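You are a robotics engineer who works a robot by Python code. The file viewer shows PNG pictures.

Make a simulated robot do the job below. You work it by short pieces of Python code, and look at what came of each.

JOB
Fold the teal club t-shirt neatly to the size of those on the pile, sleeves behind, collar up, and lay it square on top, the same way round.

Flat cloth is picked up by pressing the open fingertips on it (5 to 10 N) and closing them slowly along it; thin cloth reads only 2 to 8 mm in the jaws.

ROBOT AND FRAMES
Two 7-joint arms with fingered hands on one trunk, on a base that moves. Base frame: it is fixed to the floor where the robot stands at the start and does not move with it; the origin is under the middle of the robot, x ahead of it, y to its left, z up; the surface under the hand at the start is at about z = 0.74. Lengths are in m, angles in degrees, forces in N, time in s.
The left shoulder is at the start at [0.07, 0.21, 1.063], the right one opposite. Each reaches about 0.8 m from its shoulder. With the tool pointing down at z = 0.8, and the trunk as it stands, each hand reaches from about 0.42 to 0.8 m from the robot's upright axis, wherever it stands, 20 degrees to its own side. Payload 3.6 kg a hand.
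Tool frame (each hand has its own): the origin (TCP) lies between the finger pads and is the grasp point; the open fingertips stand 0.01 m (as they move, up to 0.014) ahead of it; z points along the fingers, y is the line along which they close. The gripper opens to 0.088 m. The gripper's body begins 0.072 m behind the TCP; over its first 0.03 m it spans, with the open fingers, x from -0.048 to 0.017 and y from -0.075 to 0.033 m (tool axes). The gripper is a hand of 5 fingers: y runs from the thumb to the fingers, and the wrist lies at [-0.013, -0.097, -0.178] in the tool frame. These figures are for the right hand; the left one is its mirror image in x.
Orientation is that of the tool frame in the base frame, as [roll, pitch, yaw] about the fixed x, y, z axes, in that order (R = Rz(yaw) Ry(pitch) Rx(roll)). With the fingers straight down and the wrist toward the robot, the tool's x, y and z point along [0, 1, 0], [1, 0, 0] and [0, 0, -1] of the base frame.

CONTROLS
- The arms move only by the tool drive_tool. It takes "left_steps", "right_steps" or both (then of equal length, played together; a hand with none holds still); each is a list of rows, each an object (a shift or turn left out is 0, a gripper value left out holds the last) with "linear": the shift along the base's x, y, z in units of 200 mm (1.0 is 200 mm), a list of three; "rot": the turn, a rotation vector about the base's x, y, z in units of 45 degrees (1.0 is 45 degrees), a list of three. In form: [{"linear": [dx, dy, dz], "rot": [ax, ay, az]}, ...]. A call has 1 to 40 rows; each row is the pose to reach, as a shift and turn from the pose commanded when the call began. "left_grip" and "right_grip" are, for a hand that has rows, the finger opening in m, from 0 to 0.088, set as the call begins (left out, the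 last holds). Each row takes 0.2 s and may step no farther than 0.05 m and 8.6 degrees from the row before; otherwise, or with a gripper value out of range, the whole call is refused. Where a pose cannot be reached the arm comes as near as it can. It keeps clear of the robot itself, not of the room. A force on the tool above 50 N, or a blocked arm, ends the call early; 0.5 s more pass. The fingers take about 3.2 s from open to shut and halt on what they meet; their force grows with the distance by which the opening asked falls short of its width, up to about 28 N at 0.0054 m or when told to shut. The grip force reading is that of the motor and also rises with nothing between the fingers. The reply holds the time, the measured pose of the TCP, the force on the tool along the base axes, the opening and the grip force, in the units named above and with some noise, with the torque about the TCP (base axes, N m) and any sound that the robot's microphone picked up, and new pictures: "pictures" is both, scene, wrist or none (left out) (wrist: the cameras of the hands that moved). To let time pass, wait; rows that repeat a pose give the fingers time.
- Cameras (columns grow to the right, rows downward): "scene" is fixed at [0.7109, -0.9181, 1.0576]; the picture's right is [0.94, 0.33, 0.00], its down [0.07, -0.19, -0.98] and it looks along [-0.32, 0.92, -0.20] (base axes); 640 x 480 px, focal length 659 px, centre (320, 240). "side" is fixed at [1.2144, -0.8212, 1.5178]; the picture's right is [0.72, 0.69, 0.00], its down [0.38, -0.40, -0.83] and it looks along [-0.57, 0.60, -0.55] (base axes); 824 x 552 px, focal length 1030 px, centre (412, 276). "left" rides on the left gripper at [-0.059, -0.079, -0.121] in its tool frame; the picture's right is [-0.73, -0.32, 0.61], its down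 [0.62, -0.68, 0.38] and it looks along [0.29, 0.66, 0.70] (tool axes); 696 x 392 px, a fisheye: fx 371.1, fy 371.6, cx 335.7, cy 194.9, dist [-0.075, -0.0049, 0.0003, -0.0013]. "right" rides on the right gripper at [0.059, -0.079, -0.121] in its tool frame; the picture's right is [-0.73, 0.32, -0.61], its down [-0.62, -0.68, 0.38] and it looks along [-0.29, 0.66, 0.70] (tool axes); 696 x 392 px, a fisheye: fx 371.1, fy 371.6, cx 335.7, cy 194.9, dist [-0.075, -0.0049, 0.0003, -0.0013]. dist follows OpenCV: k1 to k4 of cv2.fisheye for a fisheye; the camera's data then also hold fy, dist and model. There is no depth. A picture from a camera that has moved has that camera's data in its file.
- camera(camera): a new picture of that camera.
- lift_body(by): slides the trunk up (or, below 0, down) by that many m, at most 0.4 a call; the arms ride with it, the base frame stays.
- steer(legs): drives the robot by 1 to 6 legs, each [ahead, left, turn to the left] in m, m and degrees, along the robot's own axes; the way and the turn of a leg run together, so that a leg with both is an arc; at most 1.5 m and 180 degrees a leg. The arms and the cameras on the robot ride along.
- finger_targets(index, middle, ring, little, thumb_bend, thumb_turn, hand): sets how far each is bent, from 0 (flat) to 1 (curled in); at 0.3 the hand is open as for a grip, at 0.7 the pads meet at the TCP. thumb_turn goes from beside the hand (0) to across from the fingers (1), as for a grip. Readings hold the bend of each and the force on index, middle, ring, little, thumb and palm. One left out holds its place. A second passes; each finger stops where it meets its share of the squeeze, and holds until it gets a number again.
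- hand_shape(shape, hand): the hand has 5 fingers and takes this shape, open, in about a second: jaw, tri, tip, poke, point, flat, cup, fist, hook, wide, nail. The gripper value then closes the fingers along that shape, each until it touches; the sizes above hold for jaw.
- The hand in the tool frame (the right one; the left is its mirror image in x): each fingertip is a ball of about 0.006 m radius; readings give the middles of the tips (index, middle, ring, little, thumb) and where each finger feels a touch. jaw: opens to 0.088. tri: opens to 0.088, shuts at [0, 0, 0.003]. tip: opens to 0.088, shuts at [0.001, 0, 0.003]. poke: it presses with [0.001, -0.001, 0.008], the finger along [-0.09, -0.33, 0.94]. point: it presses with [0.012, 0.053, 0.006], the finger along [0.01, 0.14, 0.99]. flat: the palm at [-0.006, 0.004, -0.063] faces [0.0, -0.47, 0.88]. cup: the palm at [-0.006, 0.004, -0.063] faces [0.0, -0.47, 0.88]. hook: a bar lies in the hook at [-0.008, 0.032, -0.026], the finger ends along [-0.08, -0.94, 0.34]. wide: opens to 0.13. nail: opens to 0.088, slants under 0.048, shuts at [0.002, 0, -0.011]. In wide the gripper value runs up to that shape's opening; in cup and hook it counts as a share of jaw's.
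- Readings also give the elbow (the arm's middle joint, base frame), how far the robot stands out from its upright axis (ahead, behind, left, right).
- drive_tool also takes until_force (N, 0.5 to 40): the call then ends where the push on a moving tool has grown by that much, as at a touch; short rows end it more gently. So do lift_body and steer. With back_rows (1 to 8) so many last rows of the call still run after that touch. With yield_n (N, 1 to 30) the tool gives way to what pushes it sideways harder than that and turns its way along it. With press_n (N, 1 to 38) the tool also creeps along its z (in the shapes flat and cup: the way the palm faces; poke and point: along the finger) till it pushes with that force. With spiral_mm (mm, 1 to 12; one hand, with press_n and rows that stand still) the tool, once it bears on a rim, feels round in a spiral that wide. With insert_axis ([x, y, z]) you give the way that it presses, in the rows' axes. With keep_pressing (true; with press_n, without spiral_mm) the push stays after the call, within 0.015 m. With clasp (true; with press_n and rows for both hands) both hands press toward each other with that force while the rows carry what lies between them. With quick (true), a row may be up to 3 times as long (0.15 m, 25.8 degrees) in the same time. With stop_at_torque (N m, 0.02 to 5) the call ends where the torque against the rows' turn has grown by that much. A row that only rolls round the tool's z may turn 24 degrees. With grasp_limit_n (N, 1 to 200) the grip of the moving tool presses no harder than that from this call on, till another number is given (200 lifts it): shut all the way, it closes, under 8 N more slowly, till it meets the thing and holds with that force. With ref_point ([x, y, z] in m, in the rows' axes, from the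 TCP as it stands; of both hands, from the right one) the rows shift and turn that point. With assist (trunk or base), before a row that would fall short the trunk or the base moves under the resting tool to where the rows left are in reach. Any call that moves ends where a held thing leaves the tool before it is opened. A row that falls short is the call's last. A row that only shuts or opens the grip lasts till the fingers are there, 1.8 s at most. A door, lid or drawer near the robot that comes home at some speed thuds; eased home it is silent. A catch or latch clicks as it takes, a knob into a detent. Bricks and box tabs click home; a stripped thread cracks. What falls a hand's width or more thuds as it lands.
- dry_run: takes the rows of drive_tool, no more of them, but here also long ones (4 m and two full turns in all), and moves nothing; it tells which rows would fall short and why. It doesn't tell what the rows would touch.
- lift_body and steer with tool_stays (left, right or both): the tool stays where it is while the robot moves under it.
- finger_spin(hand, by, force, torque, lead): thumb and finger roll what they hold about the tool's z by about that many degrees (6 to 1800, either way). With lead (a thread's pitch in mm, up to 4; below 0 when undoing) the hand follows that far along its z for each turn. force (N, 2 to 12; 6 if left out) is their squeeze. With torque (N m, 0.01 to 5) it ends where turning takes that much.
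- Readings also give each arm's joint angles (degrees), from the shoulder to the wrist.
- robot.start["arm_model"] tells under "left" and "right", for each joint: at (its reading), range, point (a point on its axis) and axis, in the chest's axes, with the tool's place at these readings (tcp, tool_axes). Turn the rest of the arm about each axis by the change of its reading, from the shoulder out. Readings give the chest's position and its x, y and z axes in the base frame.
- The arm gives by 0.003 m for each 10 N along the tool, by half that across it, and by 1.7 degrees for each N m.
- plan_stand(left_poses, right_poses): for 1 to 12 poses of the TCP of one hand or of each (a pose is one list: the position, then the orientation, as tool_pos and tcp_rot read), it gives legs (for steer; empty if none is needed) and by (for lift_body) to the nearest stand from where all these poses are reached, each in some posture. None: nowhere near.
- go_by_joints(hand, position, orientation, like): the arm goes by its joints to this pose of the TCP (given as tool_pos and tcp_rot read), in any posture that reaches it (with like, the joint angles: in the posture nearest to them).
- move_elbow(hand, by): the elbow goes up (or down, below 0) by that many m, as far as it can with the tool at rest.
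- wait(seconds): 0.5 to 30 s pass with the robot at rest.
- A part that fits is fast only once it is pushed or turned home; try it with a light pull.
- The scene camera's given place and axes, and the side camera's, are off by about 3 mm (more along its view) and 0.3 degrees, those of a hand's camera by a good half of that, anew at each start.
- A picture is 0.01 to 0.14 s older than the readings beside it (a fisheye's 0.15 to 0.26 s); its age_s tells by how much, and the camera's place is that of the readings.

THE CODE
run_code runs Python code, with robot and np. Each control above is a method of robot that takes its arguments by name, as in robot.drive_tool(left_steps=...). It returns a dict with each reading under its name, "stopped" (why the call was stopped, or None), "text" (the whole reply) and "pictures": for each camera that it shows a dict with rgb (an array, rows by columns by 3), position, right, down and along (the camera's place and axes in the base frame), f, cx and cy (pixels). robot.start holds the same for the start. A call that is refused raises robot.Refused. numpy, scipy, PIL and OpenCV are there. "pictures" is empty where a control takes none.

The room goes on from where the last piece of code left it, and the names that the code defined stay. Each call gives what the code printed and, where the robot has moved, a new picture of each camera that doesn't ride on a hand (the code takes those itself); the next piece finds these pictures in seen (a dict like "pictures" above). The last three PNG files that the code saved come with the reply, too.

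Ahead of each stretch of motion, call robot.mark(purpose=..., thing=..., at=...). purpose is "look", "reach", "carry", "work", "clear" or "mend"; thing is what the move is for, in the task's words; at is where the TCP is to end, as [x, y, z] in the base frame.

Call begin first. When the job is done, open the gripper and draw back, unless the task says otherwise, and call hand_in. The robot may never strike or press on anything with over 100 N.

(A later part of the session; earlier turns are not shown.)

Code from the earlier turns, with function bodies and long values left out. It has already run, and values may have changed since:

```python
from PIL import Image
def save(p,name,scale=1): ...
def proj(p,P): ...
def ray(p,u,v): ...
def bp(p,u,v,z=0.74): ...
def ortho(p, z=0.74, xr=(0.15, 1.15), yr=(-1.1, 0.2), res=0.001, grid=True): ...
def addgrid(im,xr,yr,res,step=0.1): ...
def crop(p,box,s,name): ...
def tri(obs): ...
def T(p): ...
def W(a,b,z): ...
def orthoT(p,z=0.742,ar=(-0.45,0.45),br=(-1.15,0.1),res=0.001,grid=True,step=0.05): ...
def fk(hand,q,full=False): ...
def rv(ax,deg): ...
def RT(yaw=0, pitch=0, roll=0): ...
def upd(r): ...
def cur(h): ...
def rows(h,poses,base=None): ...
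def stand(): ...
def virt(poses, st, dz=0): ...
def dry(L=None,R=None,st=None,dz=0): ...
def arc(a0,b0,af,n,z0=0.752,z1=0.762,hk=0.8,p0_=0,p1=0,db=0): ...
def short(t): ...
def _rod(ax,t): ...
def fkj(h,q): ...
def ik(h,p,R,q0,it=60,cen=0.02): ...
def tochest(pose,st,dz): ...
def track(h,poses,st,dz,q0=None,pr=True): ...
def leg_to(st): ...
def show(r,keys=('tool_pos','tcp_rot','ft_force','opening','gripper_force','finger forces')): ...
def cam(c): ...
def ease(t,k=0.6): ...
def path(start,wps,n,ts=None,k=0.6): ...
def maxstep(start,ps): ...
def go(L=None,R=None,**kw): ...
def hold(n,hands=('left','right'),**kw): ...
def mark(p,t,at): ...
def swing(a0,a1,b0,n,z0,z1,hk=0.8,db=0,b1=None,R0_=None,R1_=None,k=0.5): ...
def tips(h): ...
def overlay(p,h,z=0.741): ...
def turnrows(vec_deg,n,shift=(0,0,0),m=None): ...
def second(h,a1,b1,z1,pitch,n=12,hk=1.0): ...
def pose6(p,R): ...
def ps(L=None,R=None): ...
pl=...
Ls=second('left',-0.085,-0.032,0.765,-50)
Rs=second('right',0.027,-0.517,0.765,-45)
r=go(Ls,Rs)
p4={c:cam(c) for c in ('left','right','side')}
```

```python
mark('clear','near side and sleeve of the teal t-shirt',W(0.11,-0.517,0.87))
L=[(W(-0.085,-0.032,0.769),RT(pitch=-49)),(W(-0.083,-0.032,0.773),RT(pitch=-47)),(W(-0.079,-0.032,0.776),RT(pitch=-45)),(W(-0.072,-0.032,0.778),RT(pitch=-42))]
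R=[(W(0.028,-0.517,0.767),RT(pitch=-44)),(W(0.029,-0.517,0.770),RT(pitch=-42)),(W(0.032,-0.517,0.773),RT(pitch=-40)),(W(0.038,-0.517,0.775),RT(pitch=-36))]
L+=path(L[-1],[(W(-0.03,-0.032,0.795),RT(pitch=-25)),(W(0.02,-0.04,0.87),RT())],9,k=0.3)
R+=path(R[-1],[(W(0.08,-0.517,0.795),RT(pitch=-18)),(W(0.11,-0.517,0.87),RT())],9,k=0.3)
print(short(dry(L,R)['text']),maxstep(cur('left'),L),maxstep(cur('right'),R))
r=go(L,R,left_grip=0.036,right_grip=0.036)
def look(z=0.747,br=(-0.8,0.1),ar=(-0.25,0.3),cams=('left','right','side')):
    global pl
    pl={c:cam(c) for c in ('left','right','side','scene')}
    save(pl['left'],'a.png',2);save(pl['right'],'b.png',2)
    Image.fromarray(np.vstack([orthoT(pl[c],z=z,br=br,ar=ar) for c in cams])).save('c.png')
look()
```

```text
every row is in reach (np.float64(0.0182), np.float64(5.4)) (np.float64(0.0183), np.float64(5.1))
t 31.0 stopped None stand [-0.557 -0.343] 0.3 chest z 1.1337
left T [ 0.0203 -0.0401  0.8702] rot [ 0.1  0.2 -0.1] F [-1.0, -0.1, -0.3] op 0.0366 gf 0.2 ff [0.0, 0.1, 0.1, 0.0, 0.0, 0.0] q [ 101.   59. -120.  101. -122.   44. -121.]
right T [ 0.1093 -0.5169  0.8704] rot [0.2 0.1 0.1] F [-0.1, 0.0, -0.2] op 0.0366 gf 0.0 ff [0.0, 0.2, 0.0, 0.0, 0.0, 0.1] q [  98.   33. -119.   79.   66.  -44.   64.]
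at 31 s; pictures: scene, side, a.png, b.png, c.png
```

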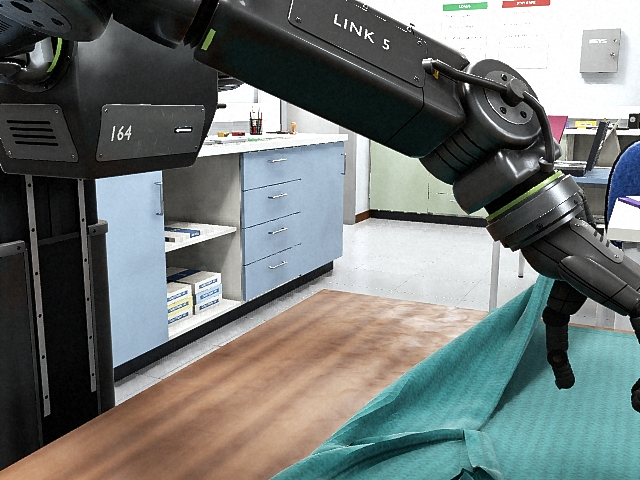

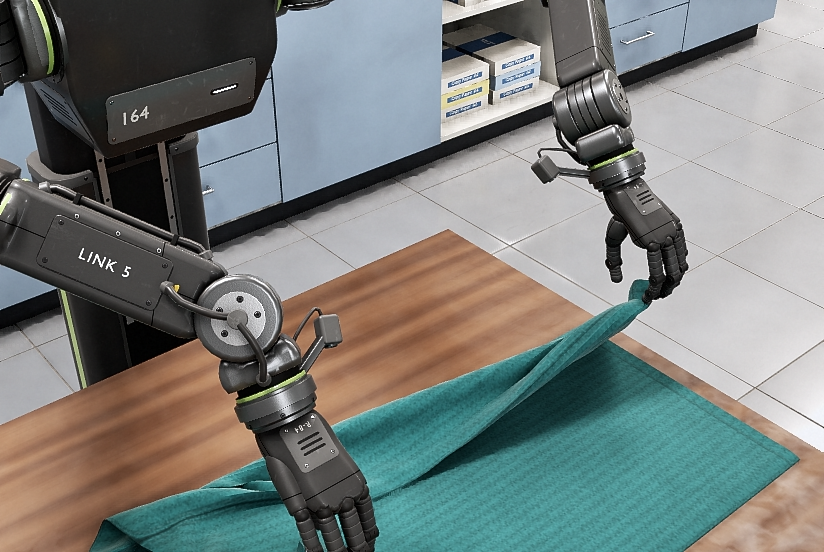

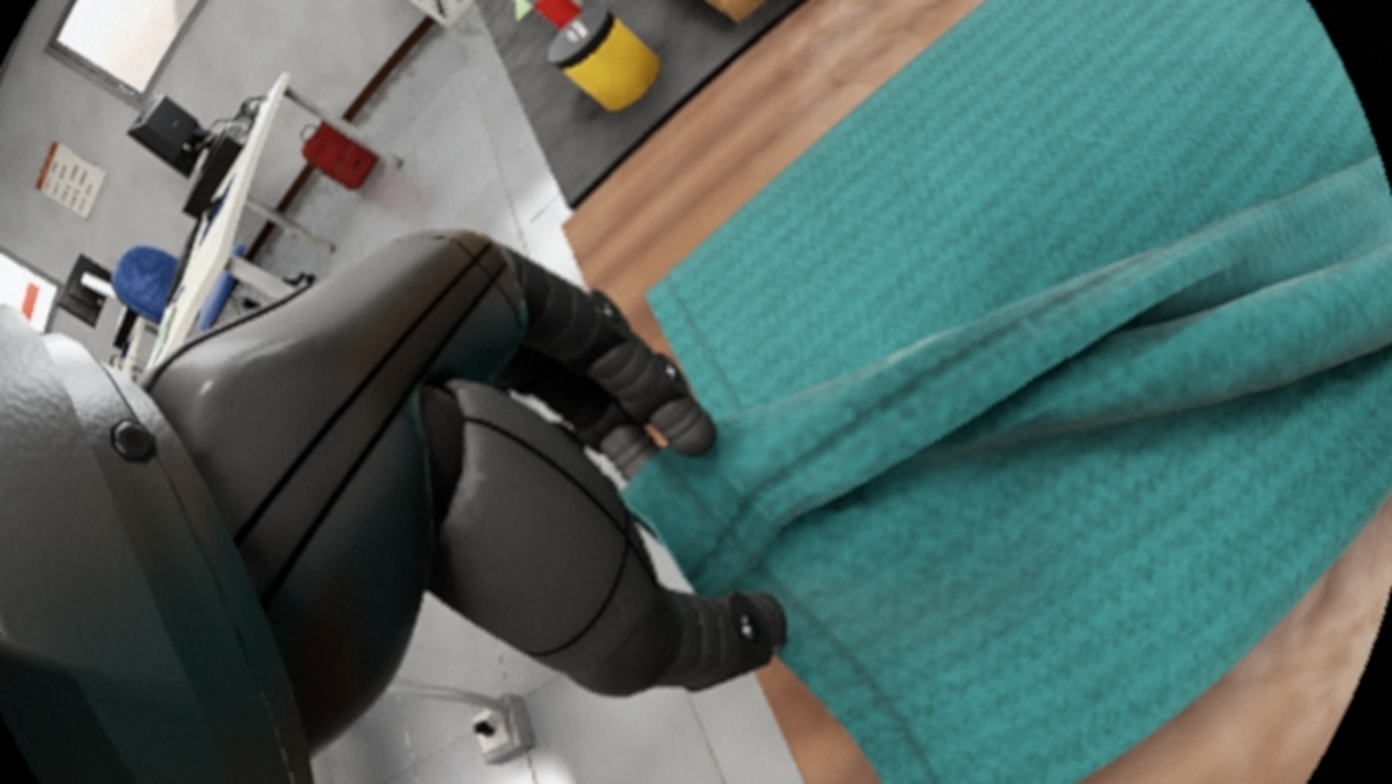

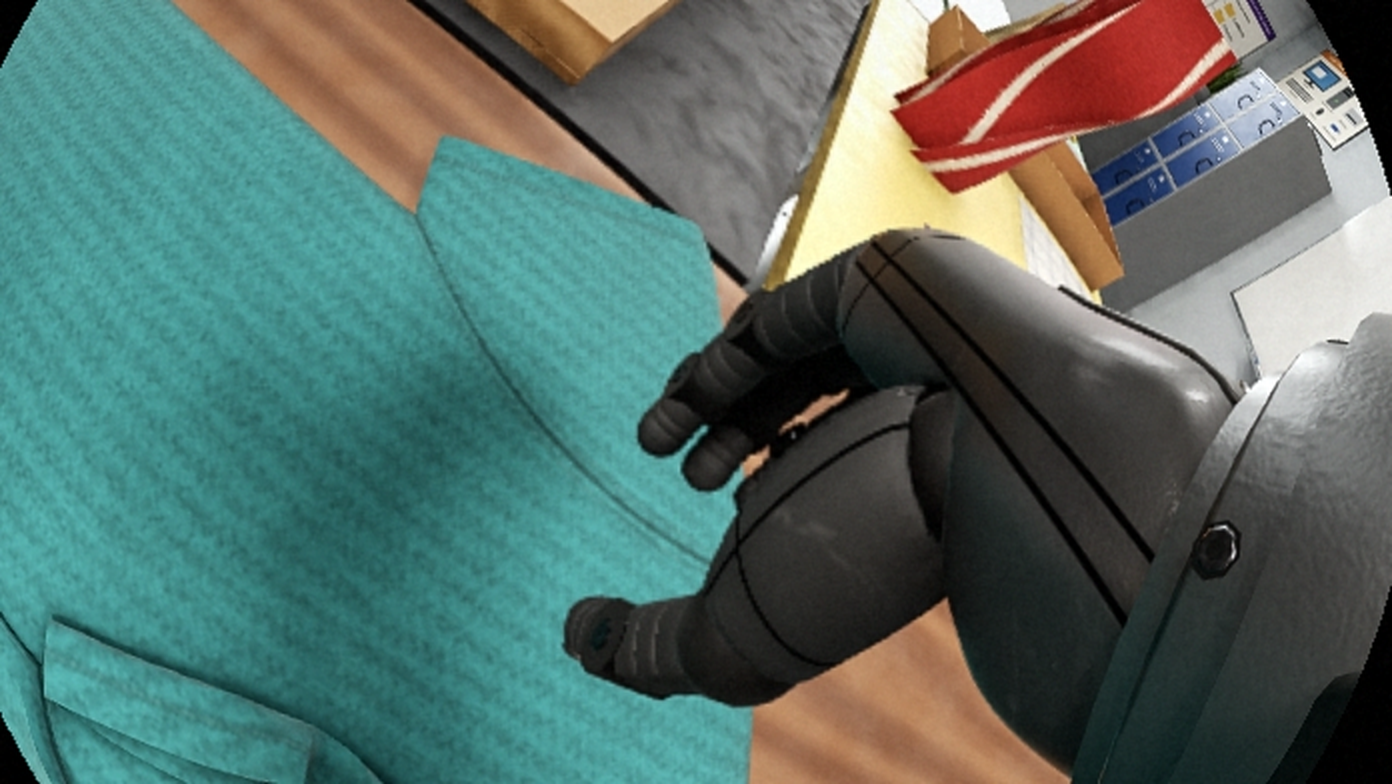

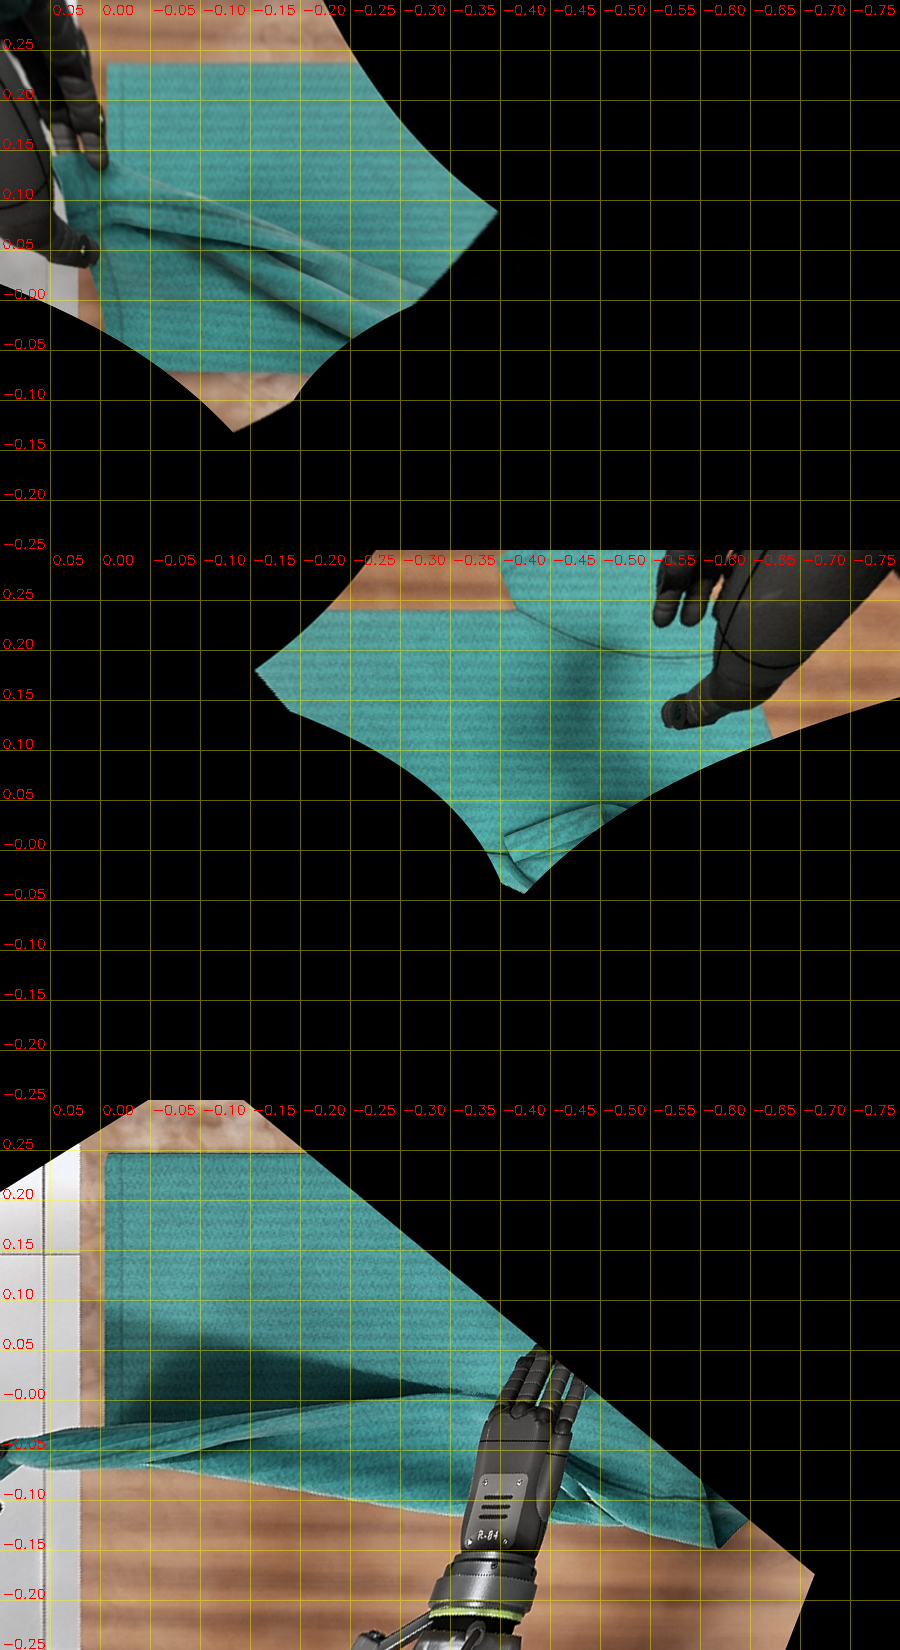

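```python
print(r['text'])
crop(pl['side'],(570,220,720,360),7,'a.png')
crop(pl['left'],(270,150,430,330),6,'b.png')
```

```text
time: 31.0
left_tool_pos: [0.727, 0.0451, 0.8702]
left_tcp_rot: [-179.8, -0.1, 83.2]
left_ft_force: [-1.0, -0.1, -0.3]
left_torque: [-0.02, -0.1, -0.02]
left_opening: 0.0366
left_gripper_force: 0.2
left_shape: jaw
left_bend: [0.54, 0.54, 0.54, 0.53, 0.52, 1.0]
left_finger forces: [0.0, 0.1, 0.1, 0.0, 0.0, 0.0]
left_fingertips: [[-0.0052, 0.0242, 0.003], [0.0085, 0.0243, 0.0034], [0.0225, 0.0243, 0.0], [0.0364, 0.0263, -0.0104], [-0.0001, -0.0252, 0.0021]]
left_joint angles: [100.9, 59.4, -119.7, 101.0, -121.7, 44.1, -121.4]
left_elbow: [0.42, 0.245, 1.153]
right_tool_pos: [0.7598, -0.4388, 0.8704]
right_tcp_rot: [-179.9, -0.2, 83.4]
right_ft_force: [-0.1, 0.0, -0.2]
right_torque: [0.0, -0.02, 0.01]
right_opening: 0.0366
right_gripper_force: 0.0
right_shape: jaw
right_bend: [0.53, 0.53, 0.53, 0.54, 0.53, 1.0]
right_finger forces: [0.0, 0.2, 0.0, 0.0, 0.0, 0.1]
right_fingertips: [[0.0055, 0.0241, 0.0032], [-0.0091, 0.0244, 0.0031], [-0.0231, 0.0241, 0.0001], [-0.0359, 0.0261, -0.0107], [0.0, -0.0246, 0.0016]]
right_joint angles: [97.7, 32.8, -118.8, 79.1, 66.2, -44.0, 63.6]
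right_elbow: [0.422, -0.577, 1.157]
left joints allow a turn about the tool's z of: [20.0, -100.0]
right joints allow a turn about the tool's z of: [80.0, -80.0]
trunk travel left (down, up): [-0.669, 0.271]
robot x, y, heading: [0.1179, -0.1884, -6.4]
stands out: [0.72, 0.27, 0.54, 0.43]
chest position: [0.1265, -0.186, 1.1337]
chest axes: [[0.9938, -0.1112, -0.0033], [0.1112, 0.9938, -0.0005], [0.0034, 0.0001, 1.0]]
at 31 s; pictures: a.png, b.png
```

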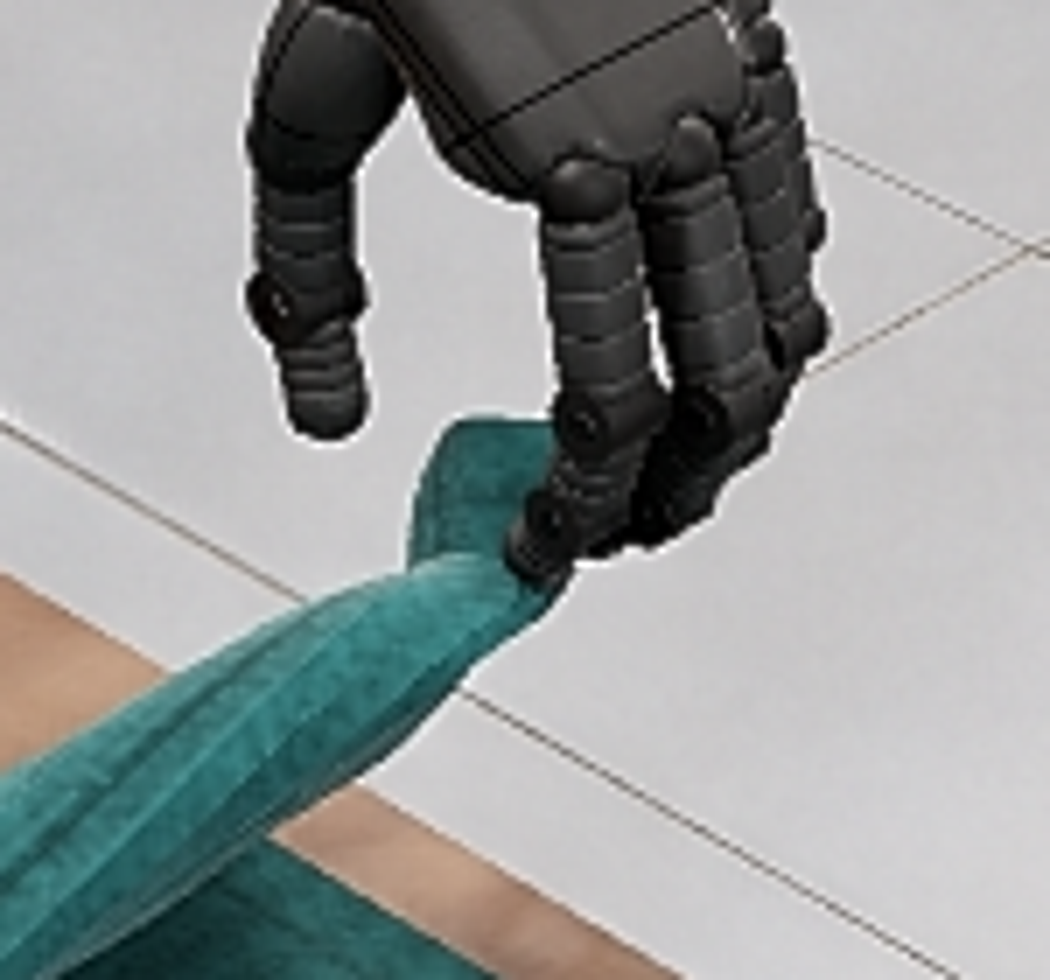

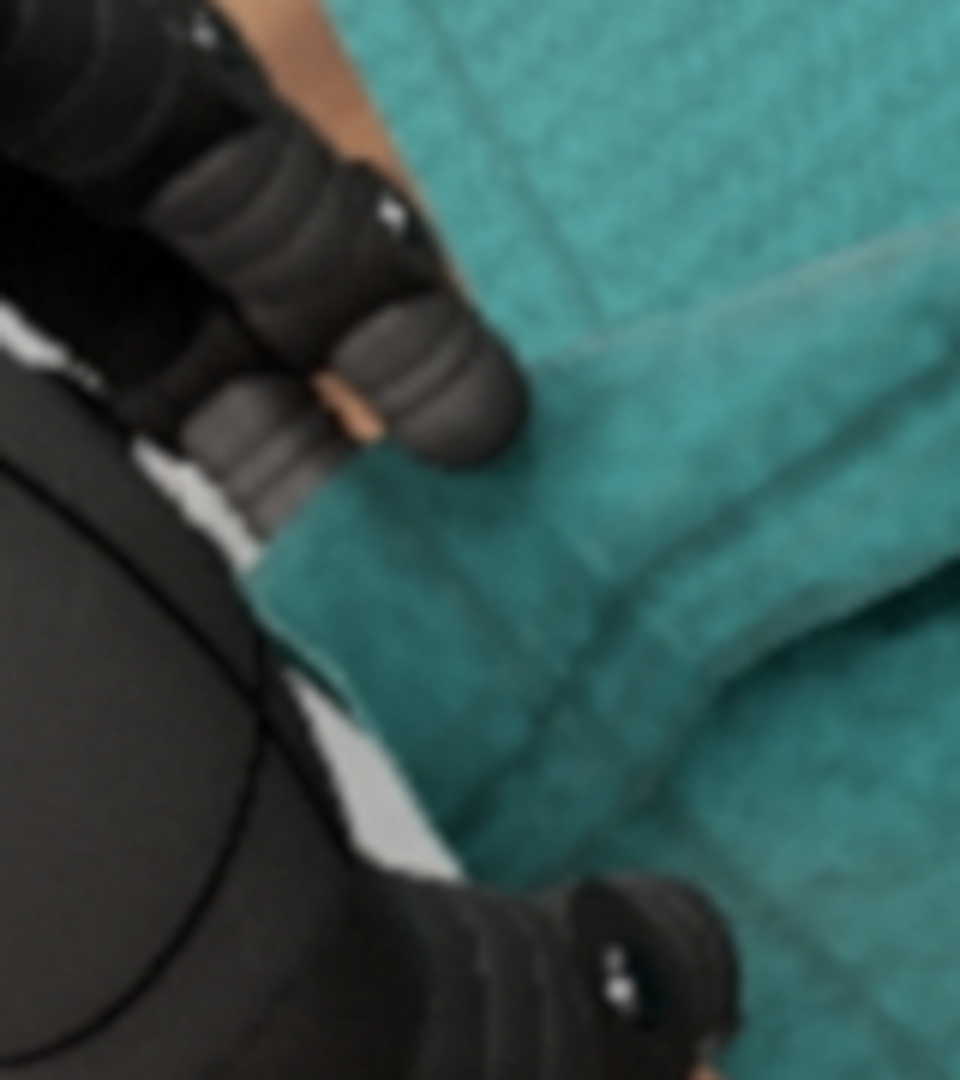

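```python
mark('mend','near hem corner of the teal t-shirt, caught between two fingers',W(-0.19,-0.028,0.81))
L=path(cur('left'),[(W(-0.09,-0.03,0.875),RT()),(W(-0.19,-0.027,0.812),RT())],13)
print(short(dry(L)['text']),maxstep(cur('left'),L))
L2=path(cur('left'),[(W(-0.09,-0.03,0.875),RT()),(W(-0.175,-0.027,0.82),RT())],13)
print(short(dry(L2)['text']))
```

```text
every row is in reach (np.float64(0.0219), np.float64(0.1))
every row is in reach
at 31 s; pictures: scene, side
```

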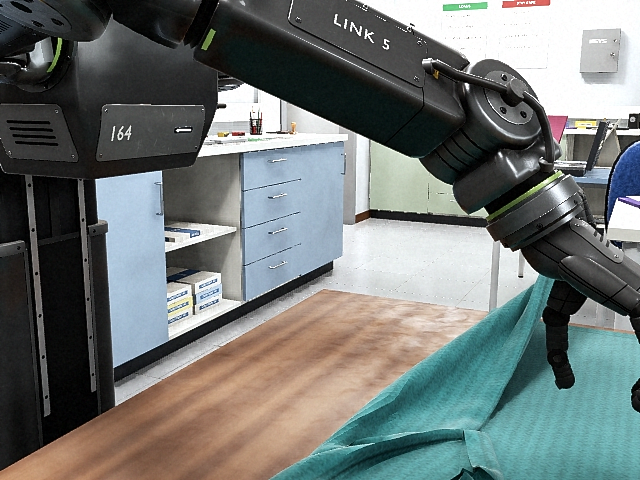

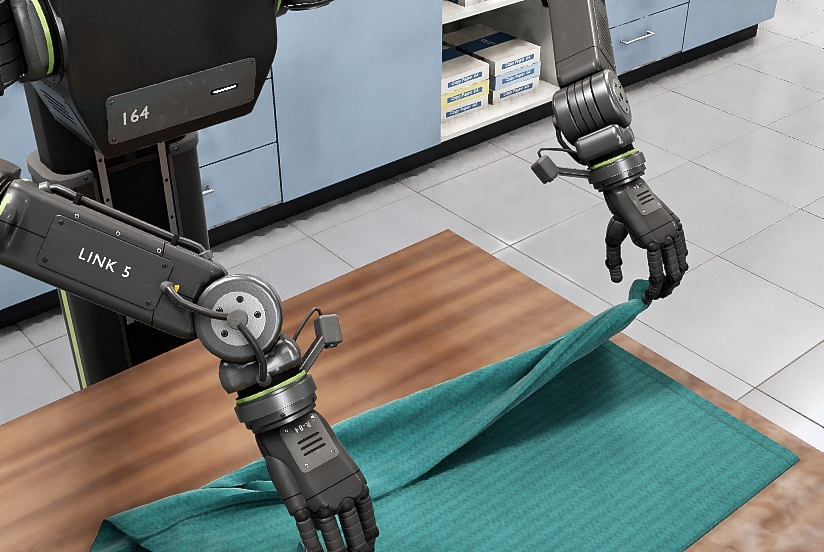

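```python
r=go(L)
look(ar=(-0.3,0.15))
```

```text
t 34.8 stopped None stand [-0.557 -0.343] 0.3 chest z 1.1337
left T [-0.1907 -0.0269  0.8125] rot [ 0.1 -0.1 -0.1] F [0.1, 0.2, 0.6] op 0.037 gf 0.0 ff [0.1, 0.0, 0.0, 0.0, 0.1, 0.0] q [  90.   92. -126.  138. -157.   50. -106.]
right T [ 0.1085 -0.5172  0.8708] rot [0.2 0.1 0.1] F [0.1, 0.2, -0.1] op 0.0366 gf 0.1 ff [0.0, 0.1, 0.0, 0.0, 0.1, 0.1] q [  98.   33. -119.   79.   66.  -44.   63.]
at 35 s; pictures: scene, side, a.png, b.png, c.png
```

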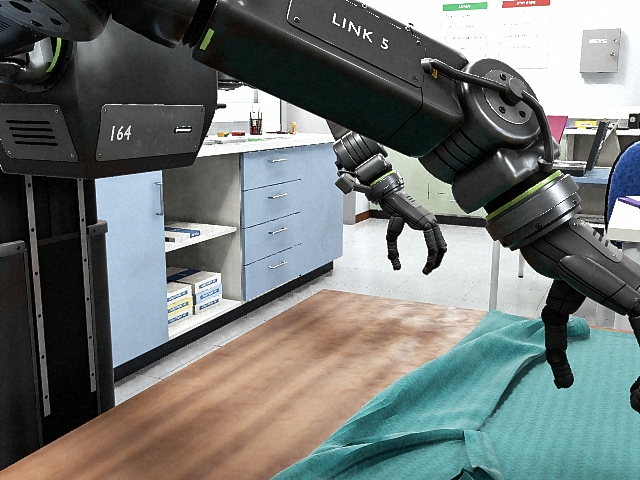

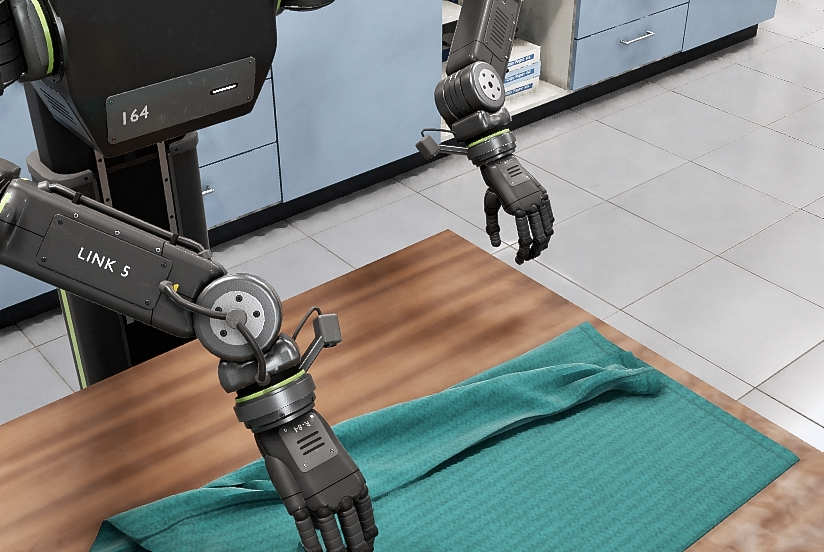

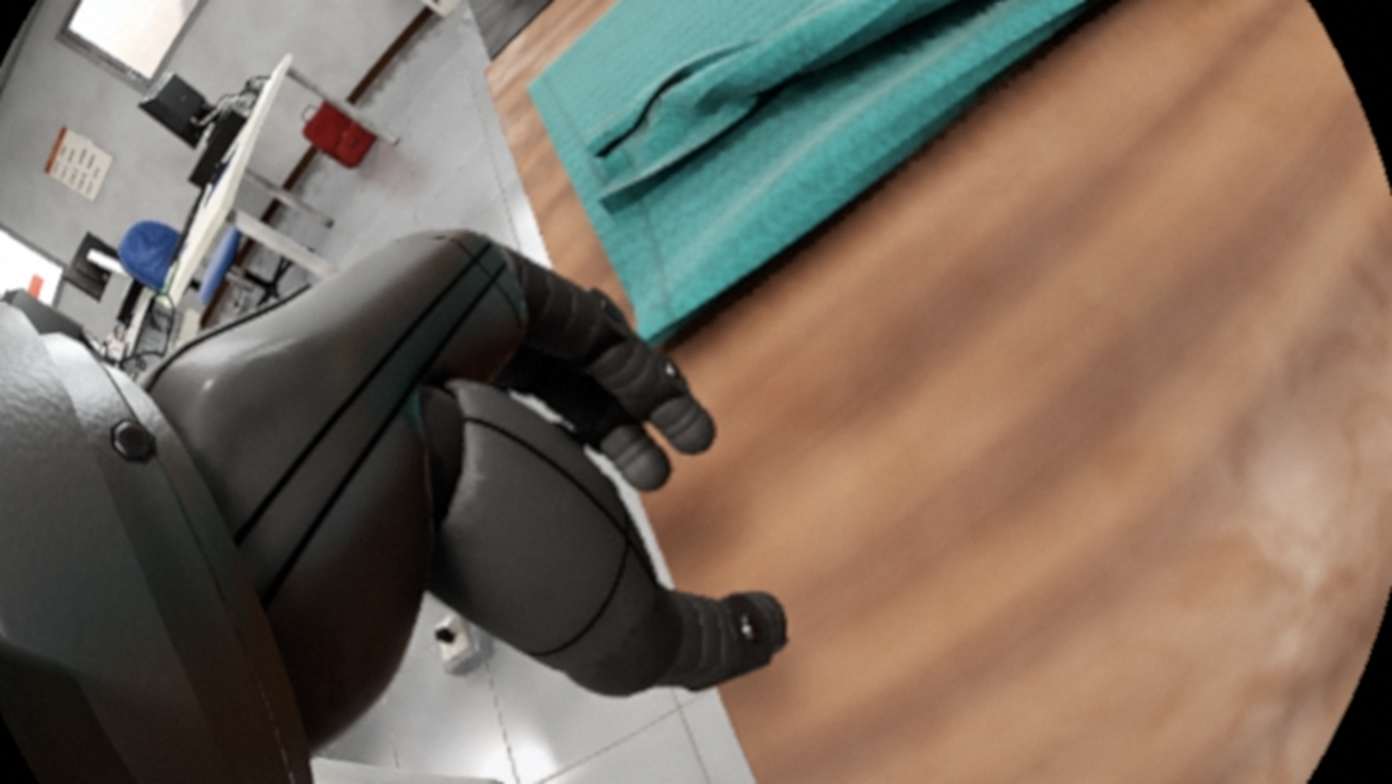

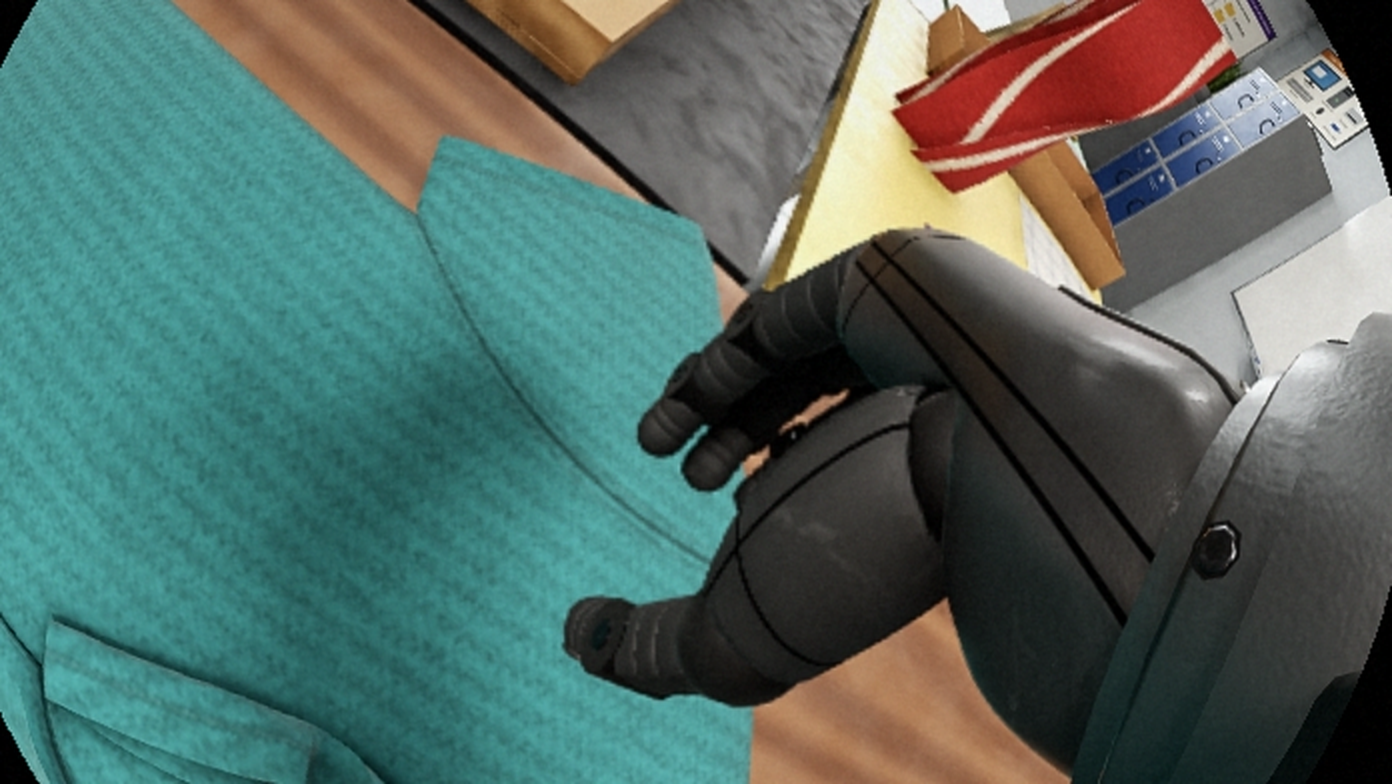

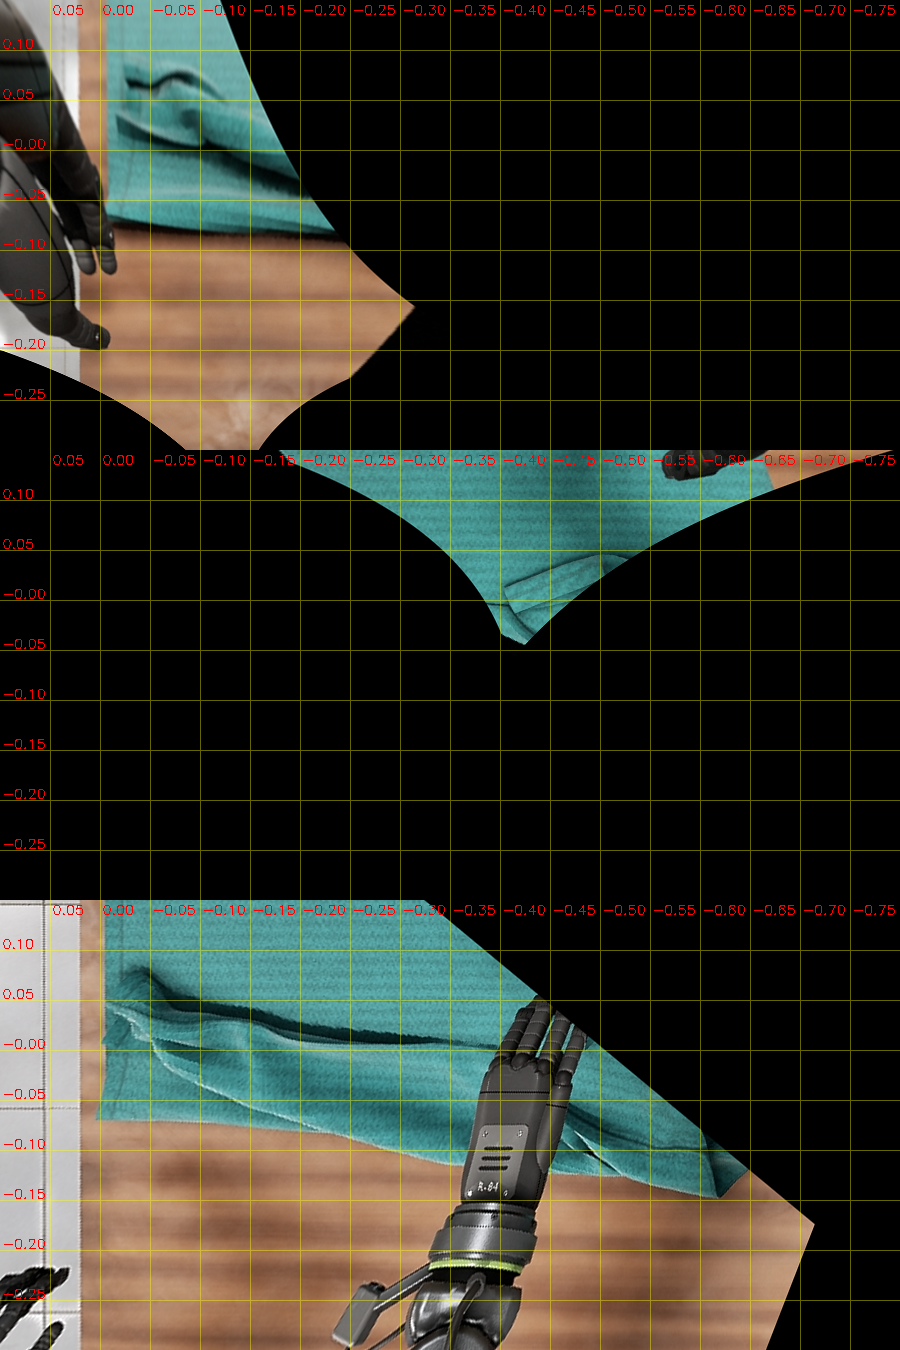

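```python
crop(pl['side'],(480,300,700,450),6,'a.png')
crop(pl['left'],(250,0,480,190),6,'b.png')
crop(pl['scene'],(260,290,640,480),3.6,'c.png')
```

```text
at 35 s; pictures: a.png, b.png, c.png
```

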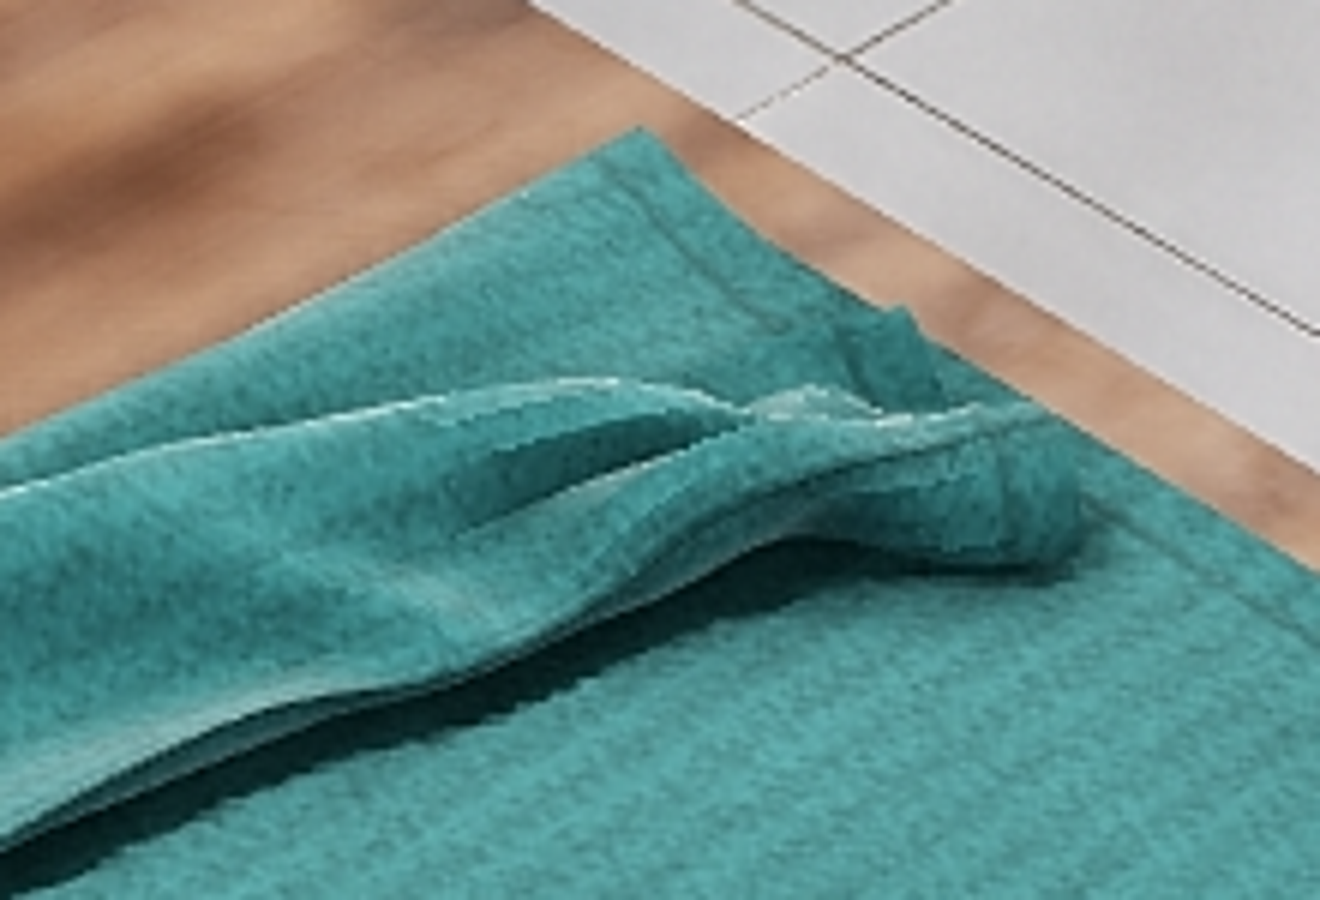

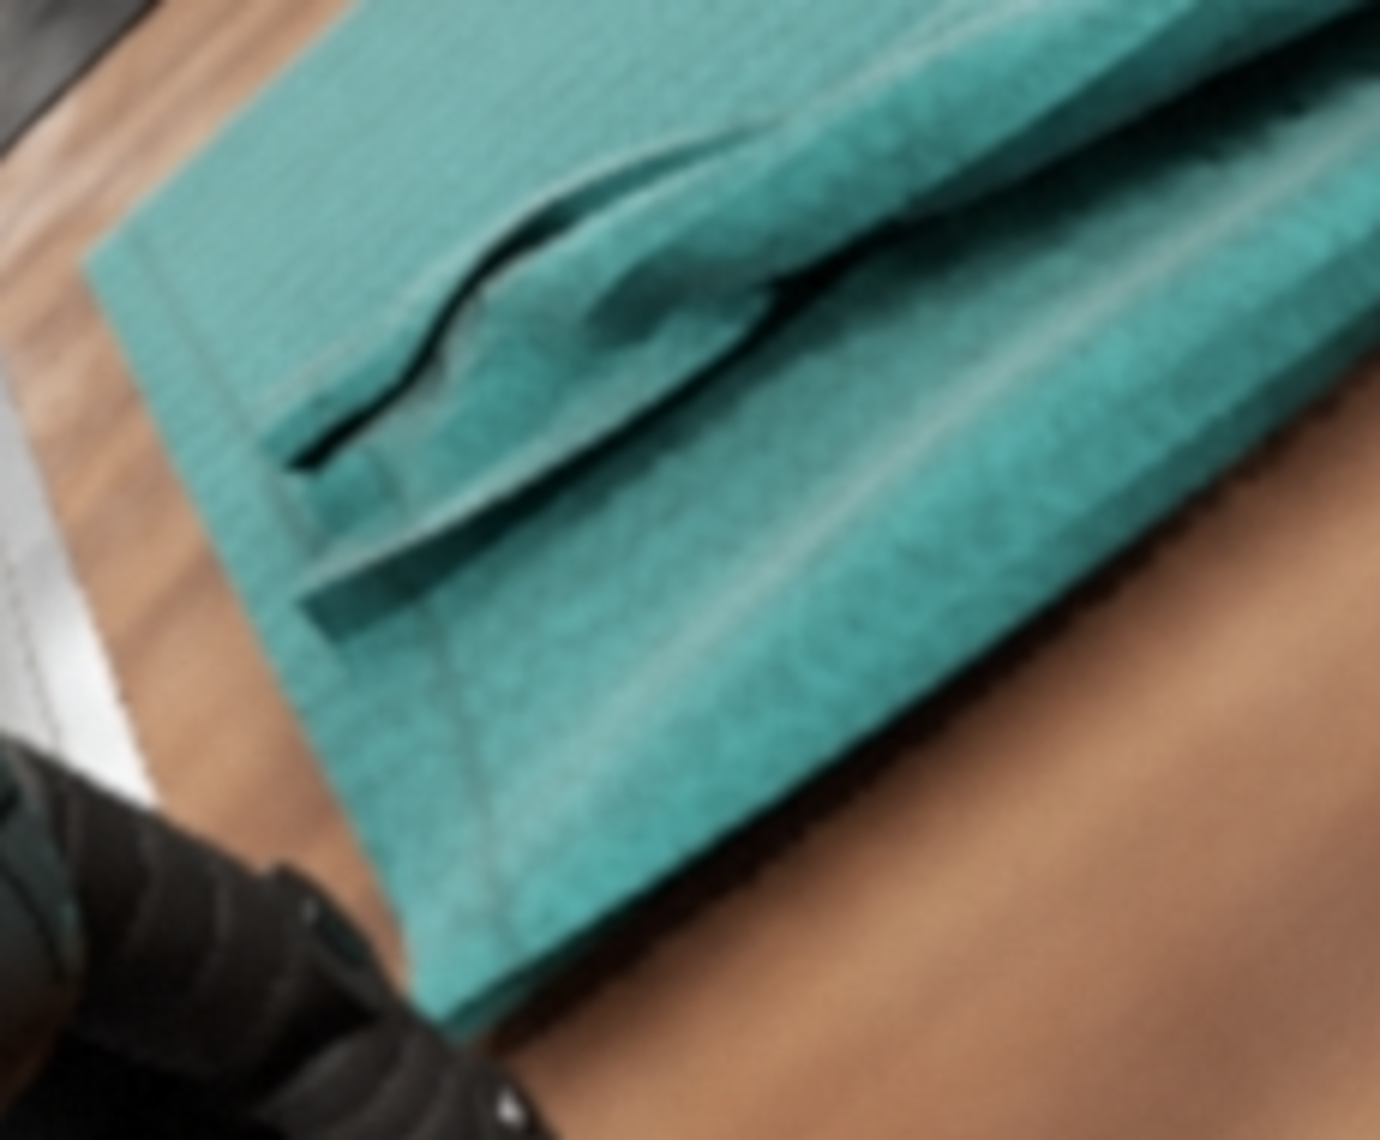

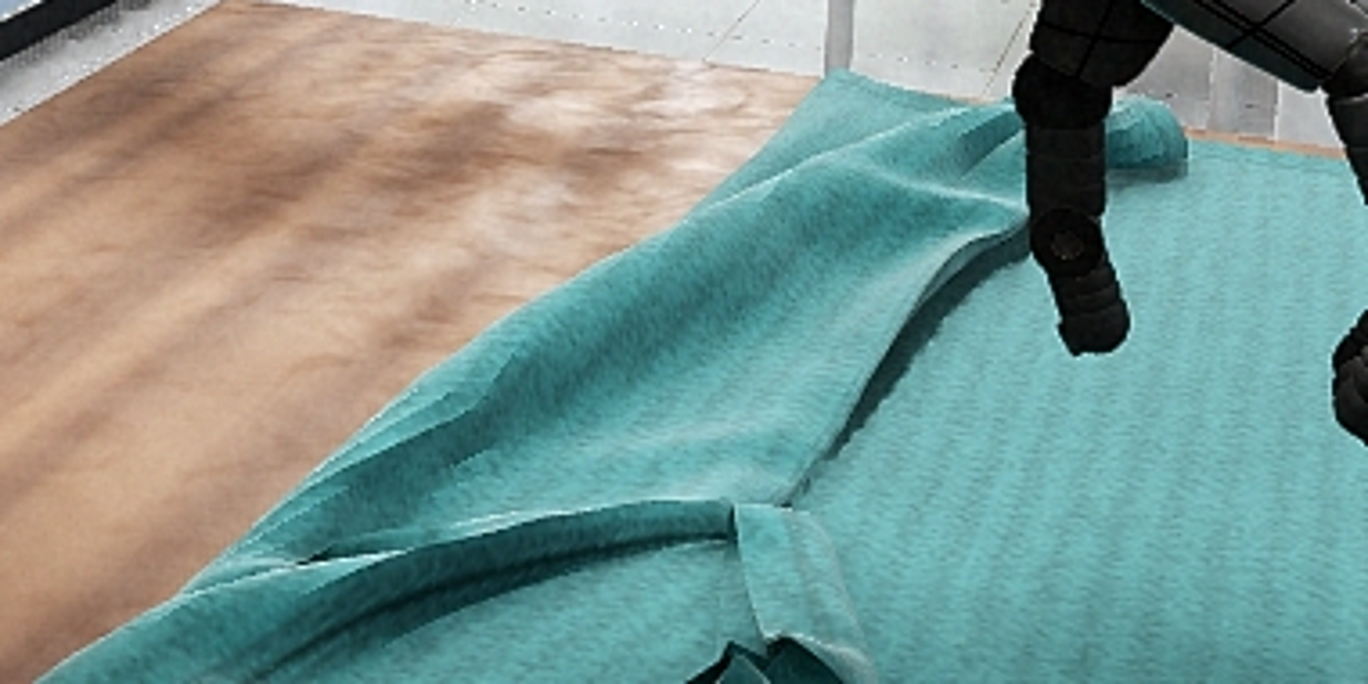

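```python
def t3(obs):
    X,e=tri(obs);return T(X).round(4),e.round(4)
s=lambda u,v:(pl['side'],480+u/6,300+v/6)
l=lambda u,v:(pl['left'],250+u/6,v/6)
c=lambda u,v:(pl['scene'],260+u/3.6,290+v/3.6)
print('nose corner',t3([s(640,127),l(425,1020),c(838,70)]))
print('small ridge end',t3([s(905,308),l(298,603)]))
print('seam end',t3([s(1045,408),l(290,465)]),t3([s(1045,408),l(262,445)]))
print('seam at stitch',t3([s(985,428),l(365,425)]))
print('roll low end',[T(bp(pl['side'],480+u/6,300+v/6,0.745)).round(3) for u,v in ((1085,520),(1040,568),(930,565))])
print('far hem',t3([(pl['side'],799.5,460),l(82,262)]))
for z in (0.755,0.765,0.775): print(z,[T(bp(pl['side'],480+u/6,300+v/6,z)).round(3) for u,v in ((1045,408),(900,450),(760,500),(620,590))],[T(bp(pl['left'],250+u/6,v/6,z)).round(3) for u,v in ((290,465),(420,365),(490,265),(750,125))])
```

```text
nose corner (array([-0.0665, -0.0042,  0.7492]), array([0.0047, 0.0025, 0.0042]))
small ridge end (array([ 0.0184, -0.0175,  0.7583]), array([0.0027, 0.0027]))
seam end (array([ 0.0571, -0.0246,  0.7578]), array([0.0055, 0.0055])) (array([ 0.0593, -0.0254,  0.7616]), array([0.0032, 0.0032]))
seam at stitch (array([ 0.0526, -0.0381,  0.7565]), array([0.0063, 0.0063]))
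roll low end [array([ 0.074, -0.024,  0.745]), array([ 0.078, -0.042,  0.745]), array([ 0.063, -0.058,  0.745])]
far hem (array([ 0.2438, -0.0014,  0.7375]), array([0.0016, 0.0016]))
0.755 [array([ 0.054, -0.014,  0.755]), array([ 0.044, -0.046,  0.755]), array([ 0.037, -0.078,  0.755]), array([ 0.038, -0.119,  0.755])] [array([ 0.055, -0.029,  0.755]), array([ 0.049, -0.057,  0.755]), array([ 0.058, -0.076,  0.755]), array([ 0.036, -0.123,  0.755])]
0.765 [array([ 0.061, -0.025,  0.765]), array([ 0.051, -0.056,  0.765]), array([ 0.044, -0.088,  0.765]), array([ 0.045, -0.129,  0.765])] [array([ 0.036, -0.032,  0.765]), array([ 0.031, -0.058,  0.765]), array([ 0.04 , -0.077,  0.765]), array([ 0.019, -0.121,  0.765])]
0.775 [array([ 0.068, -0.035,  0.775]), array([ 0.059, -0.067,  0.775]), array([ 0.052, -0.098,  0.775]), array([ 0.053, -0.138,  0.775])] [array([ 0.018, -0.035,  0.775]), array([ 0.013, -0.06 ,  0.775]), array([ 0.021, -0.077,  0.775]), array([ 0.002, -0.119,  0.775])]
at 35 s; pictures: none, as the robot has not moved
```

```python
mark('mend','near hem corner and sleeve of the teal t-shirt, to lay the fold again',W(0.058,-0.048,0.757))
L=path(cur('left'),[(W(-0.05,-0.04,0.835),RT()),(W(0.056,-0.048,0.80),RT())],10)
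R=path(cur('right'),[(W(0.018,-0.50,0.825),RT())],10)
print(short(dry(L,R)['text']),maxstep(cur('left'),L),maxstep(cur('right'),R))
r=go(L,R,left_grip=0.04)
look(z=0.755,ar=(-0.2,0.15))
overlay(pl['left'],'left',0.748).save('a.png');overlay(pl['right'],'right',0.748).save('b.png')
```

```text
every row is in reach (np.float64(0.033), np.float64(0.0)) (np.float64(0.0137), np.float64(0.0))
t 38.1 stopped None stand [-0.557 -0.343] 0.3 chest z 1.1318
left T [ 0.0566 -0.0482  0.7997] rot [ 0.   0.  -0.1] F [-0.7, 0.0, 0.5] op 0.0399 gf 0.1 ff [0.1, 0.0, 0.0, 0.0, 0.0, 0.1] q [  88.   51. -115.   86. -126.   37. -120.]
right T [ 0.0187 -0.5002  0.824 ] rot [0.2 0.1 0. ] F [0.2, -0.1, 0.4] op 0.0366 gf 0.0 ff [0.1, 0.1, 0.0, 0.0, 0.0, 0.0] q [  95.   40. -121.  102.   46.  -51.   86.]
at 38 s; pictures: scene, side, c.png, a.png, b.png
```

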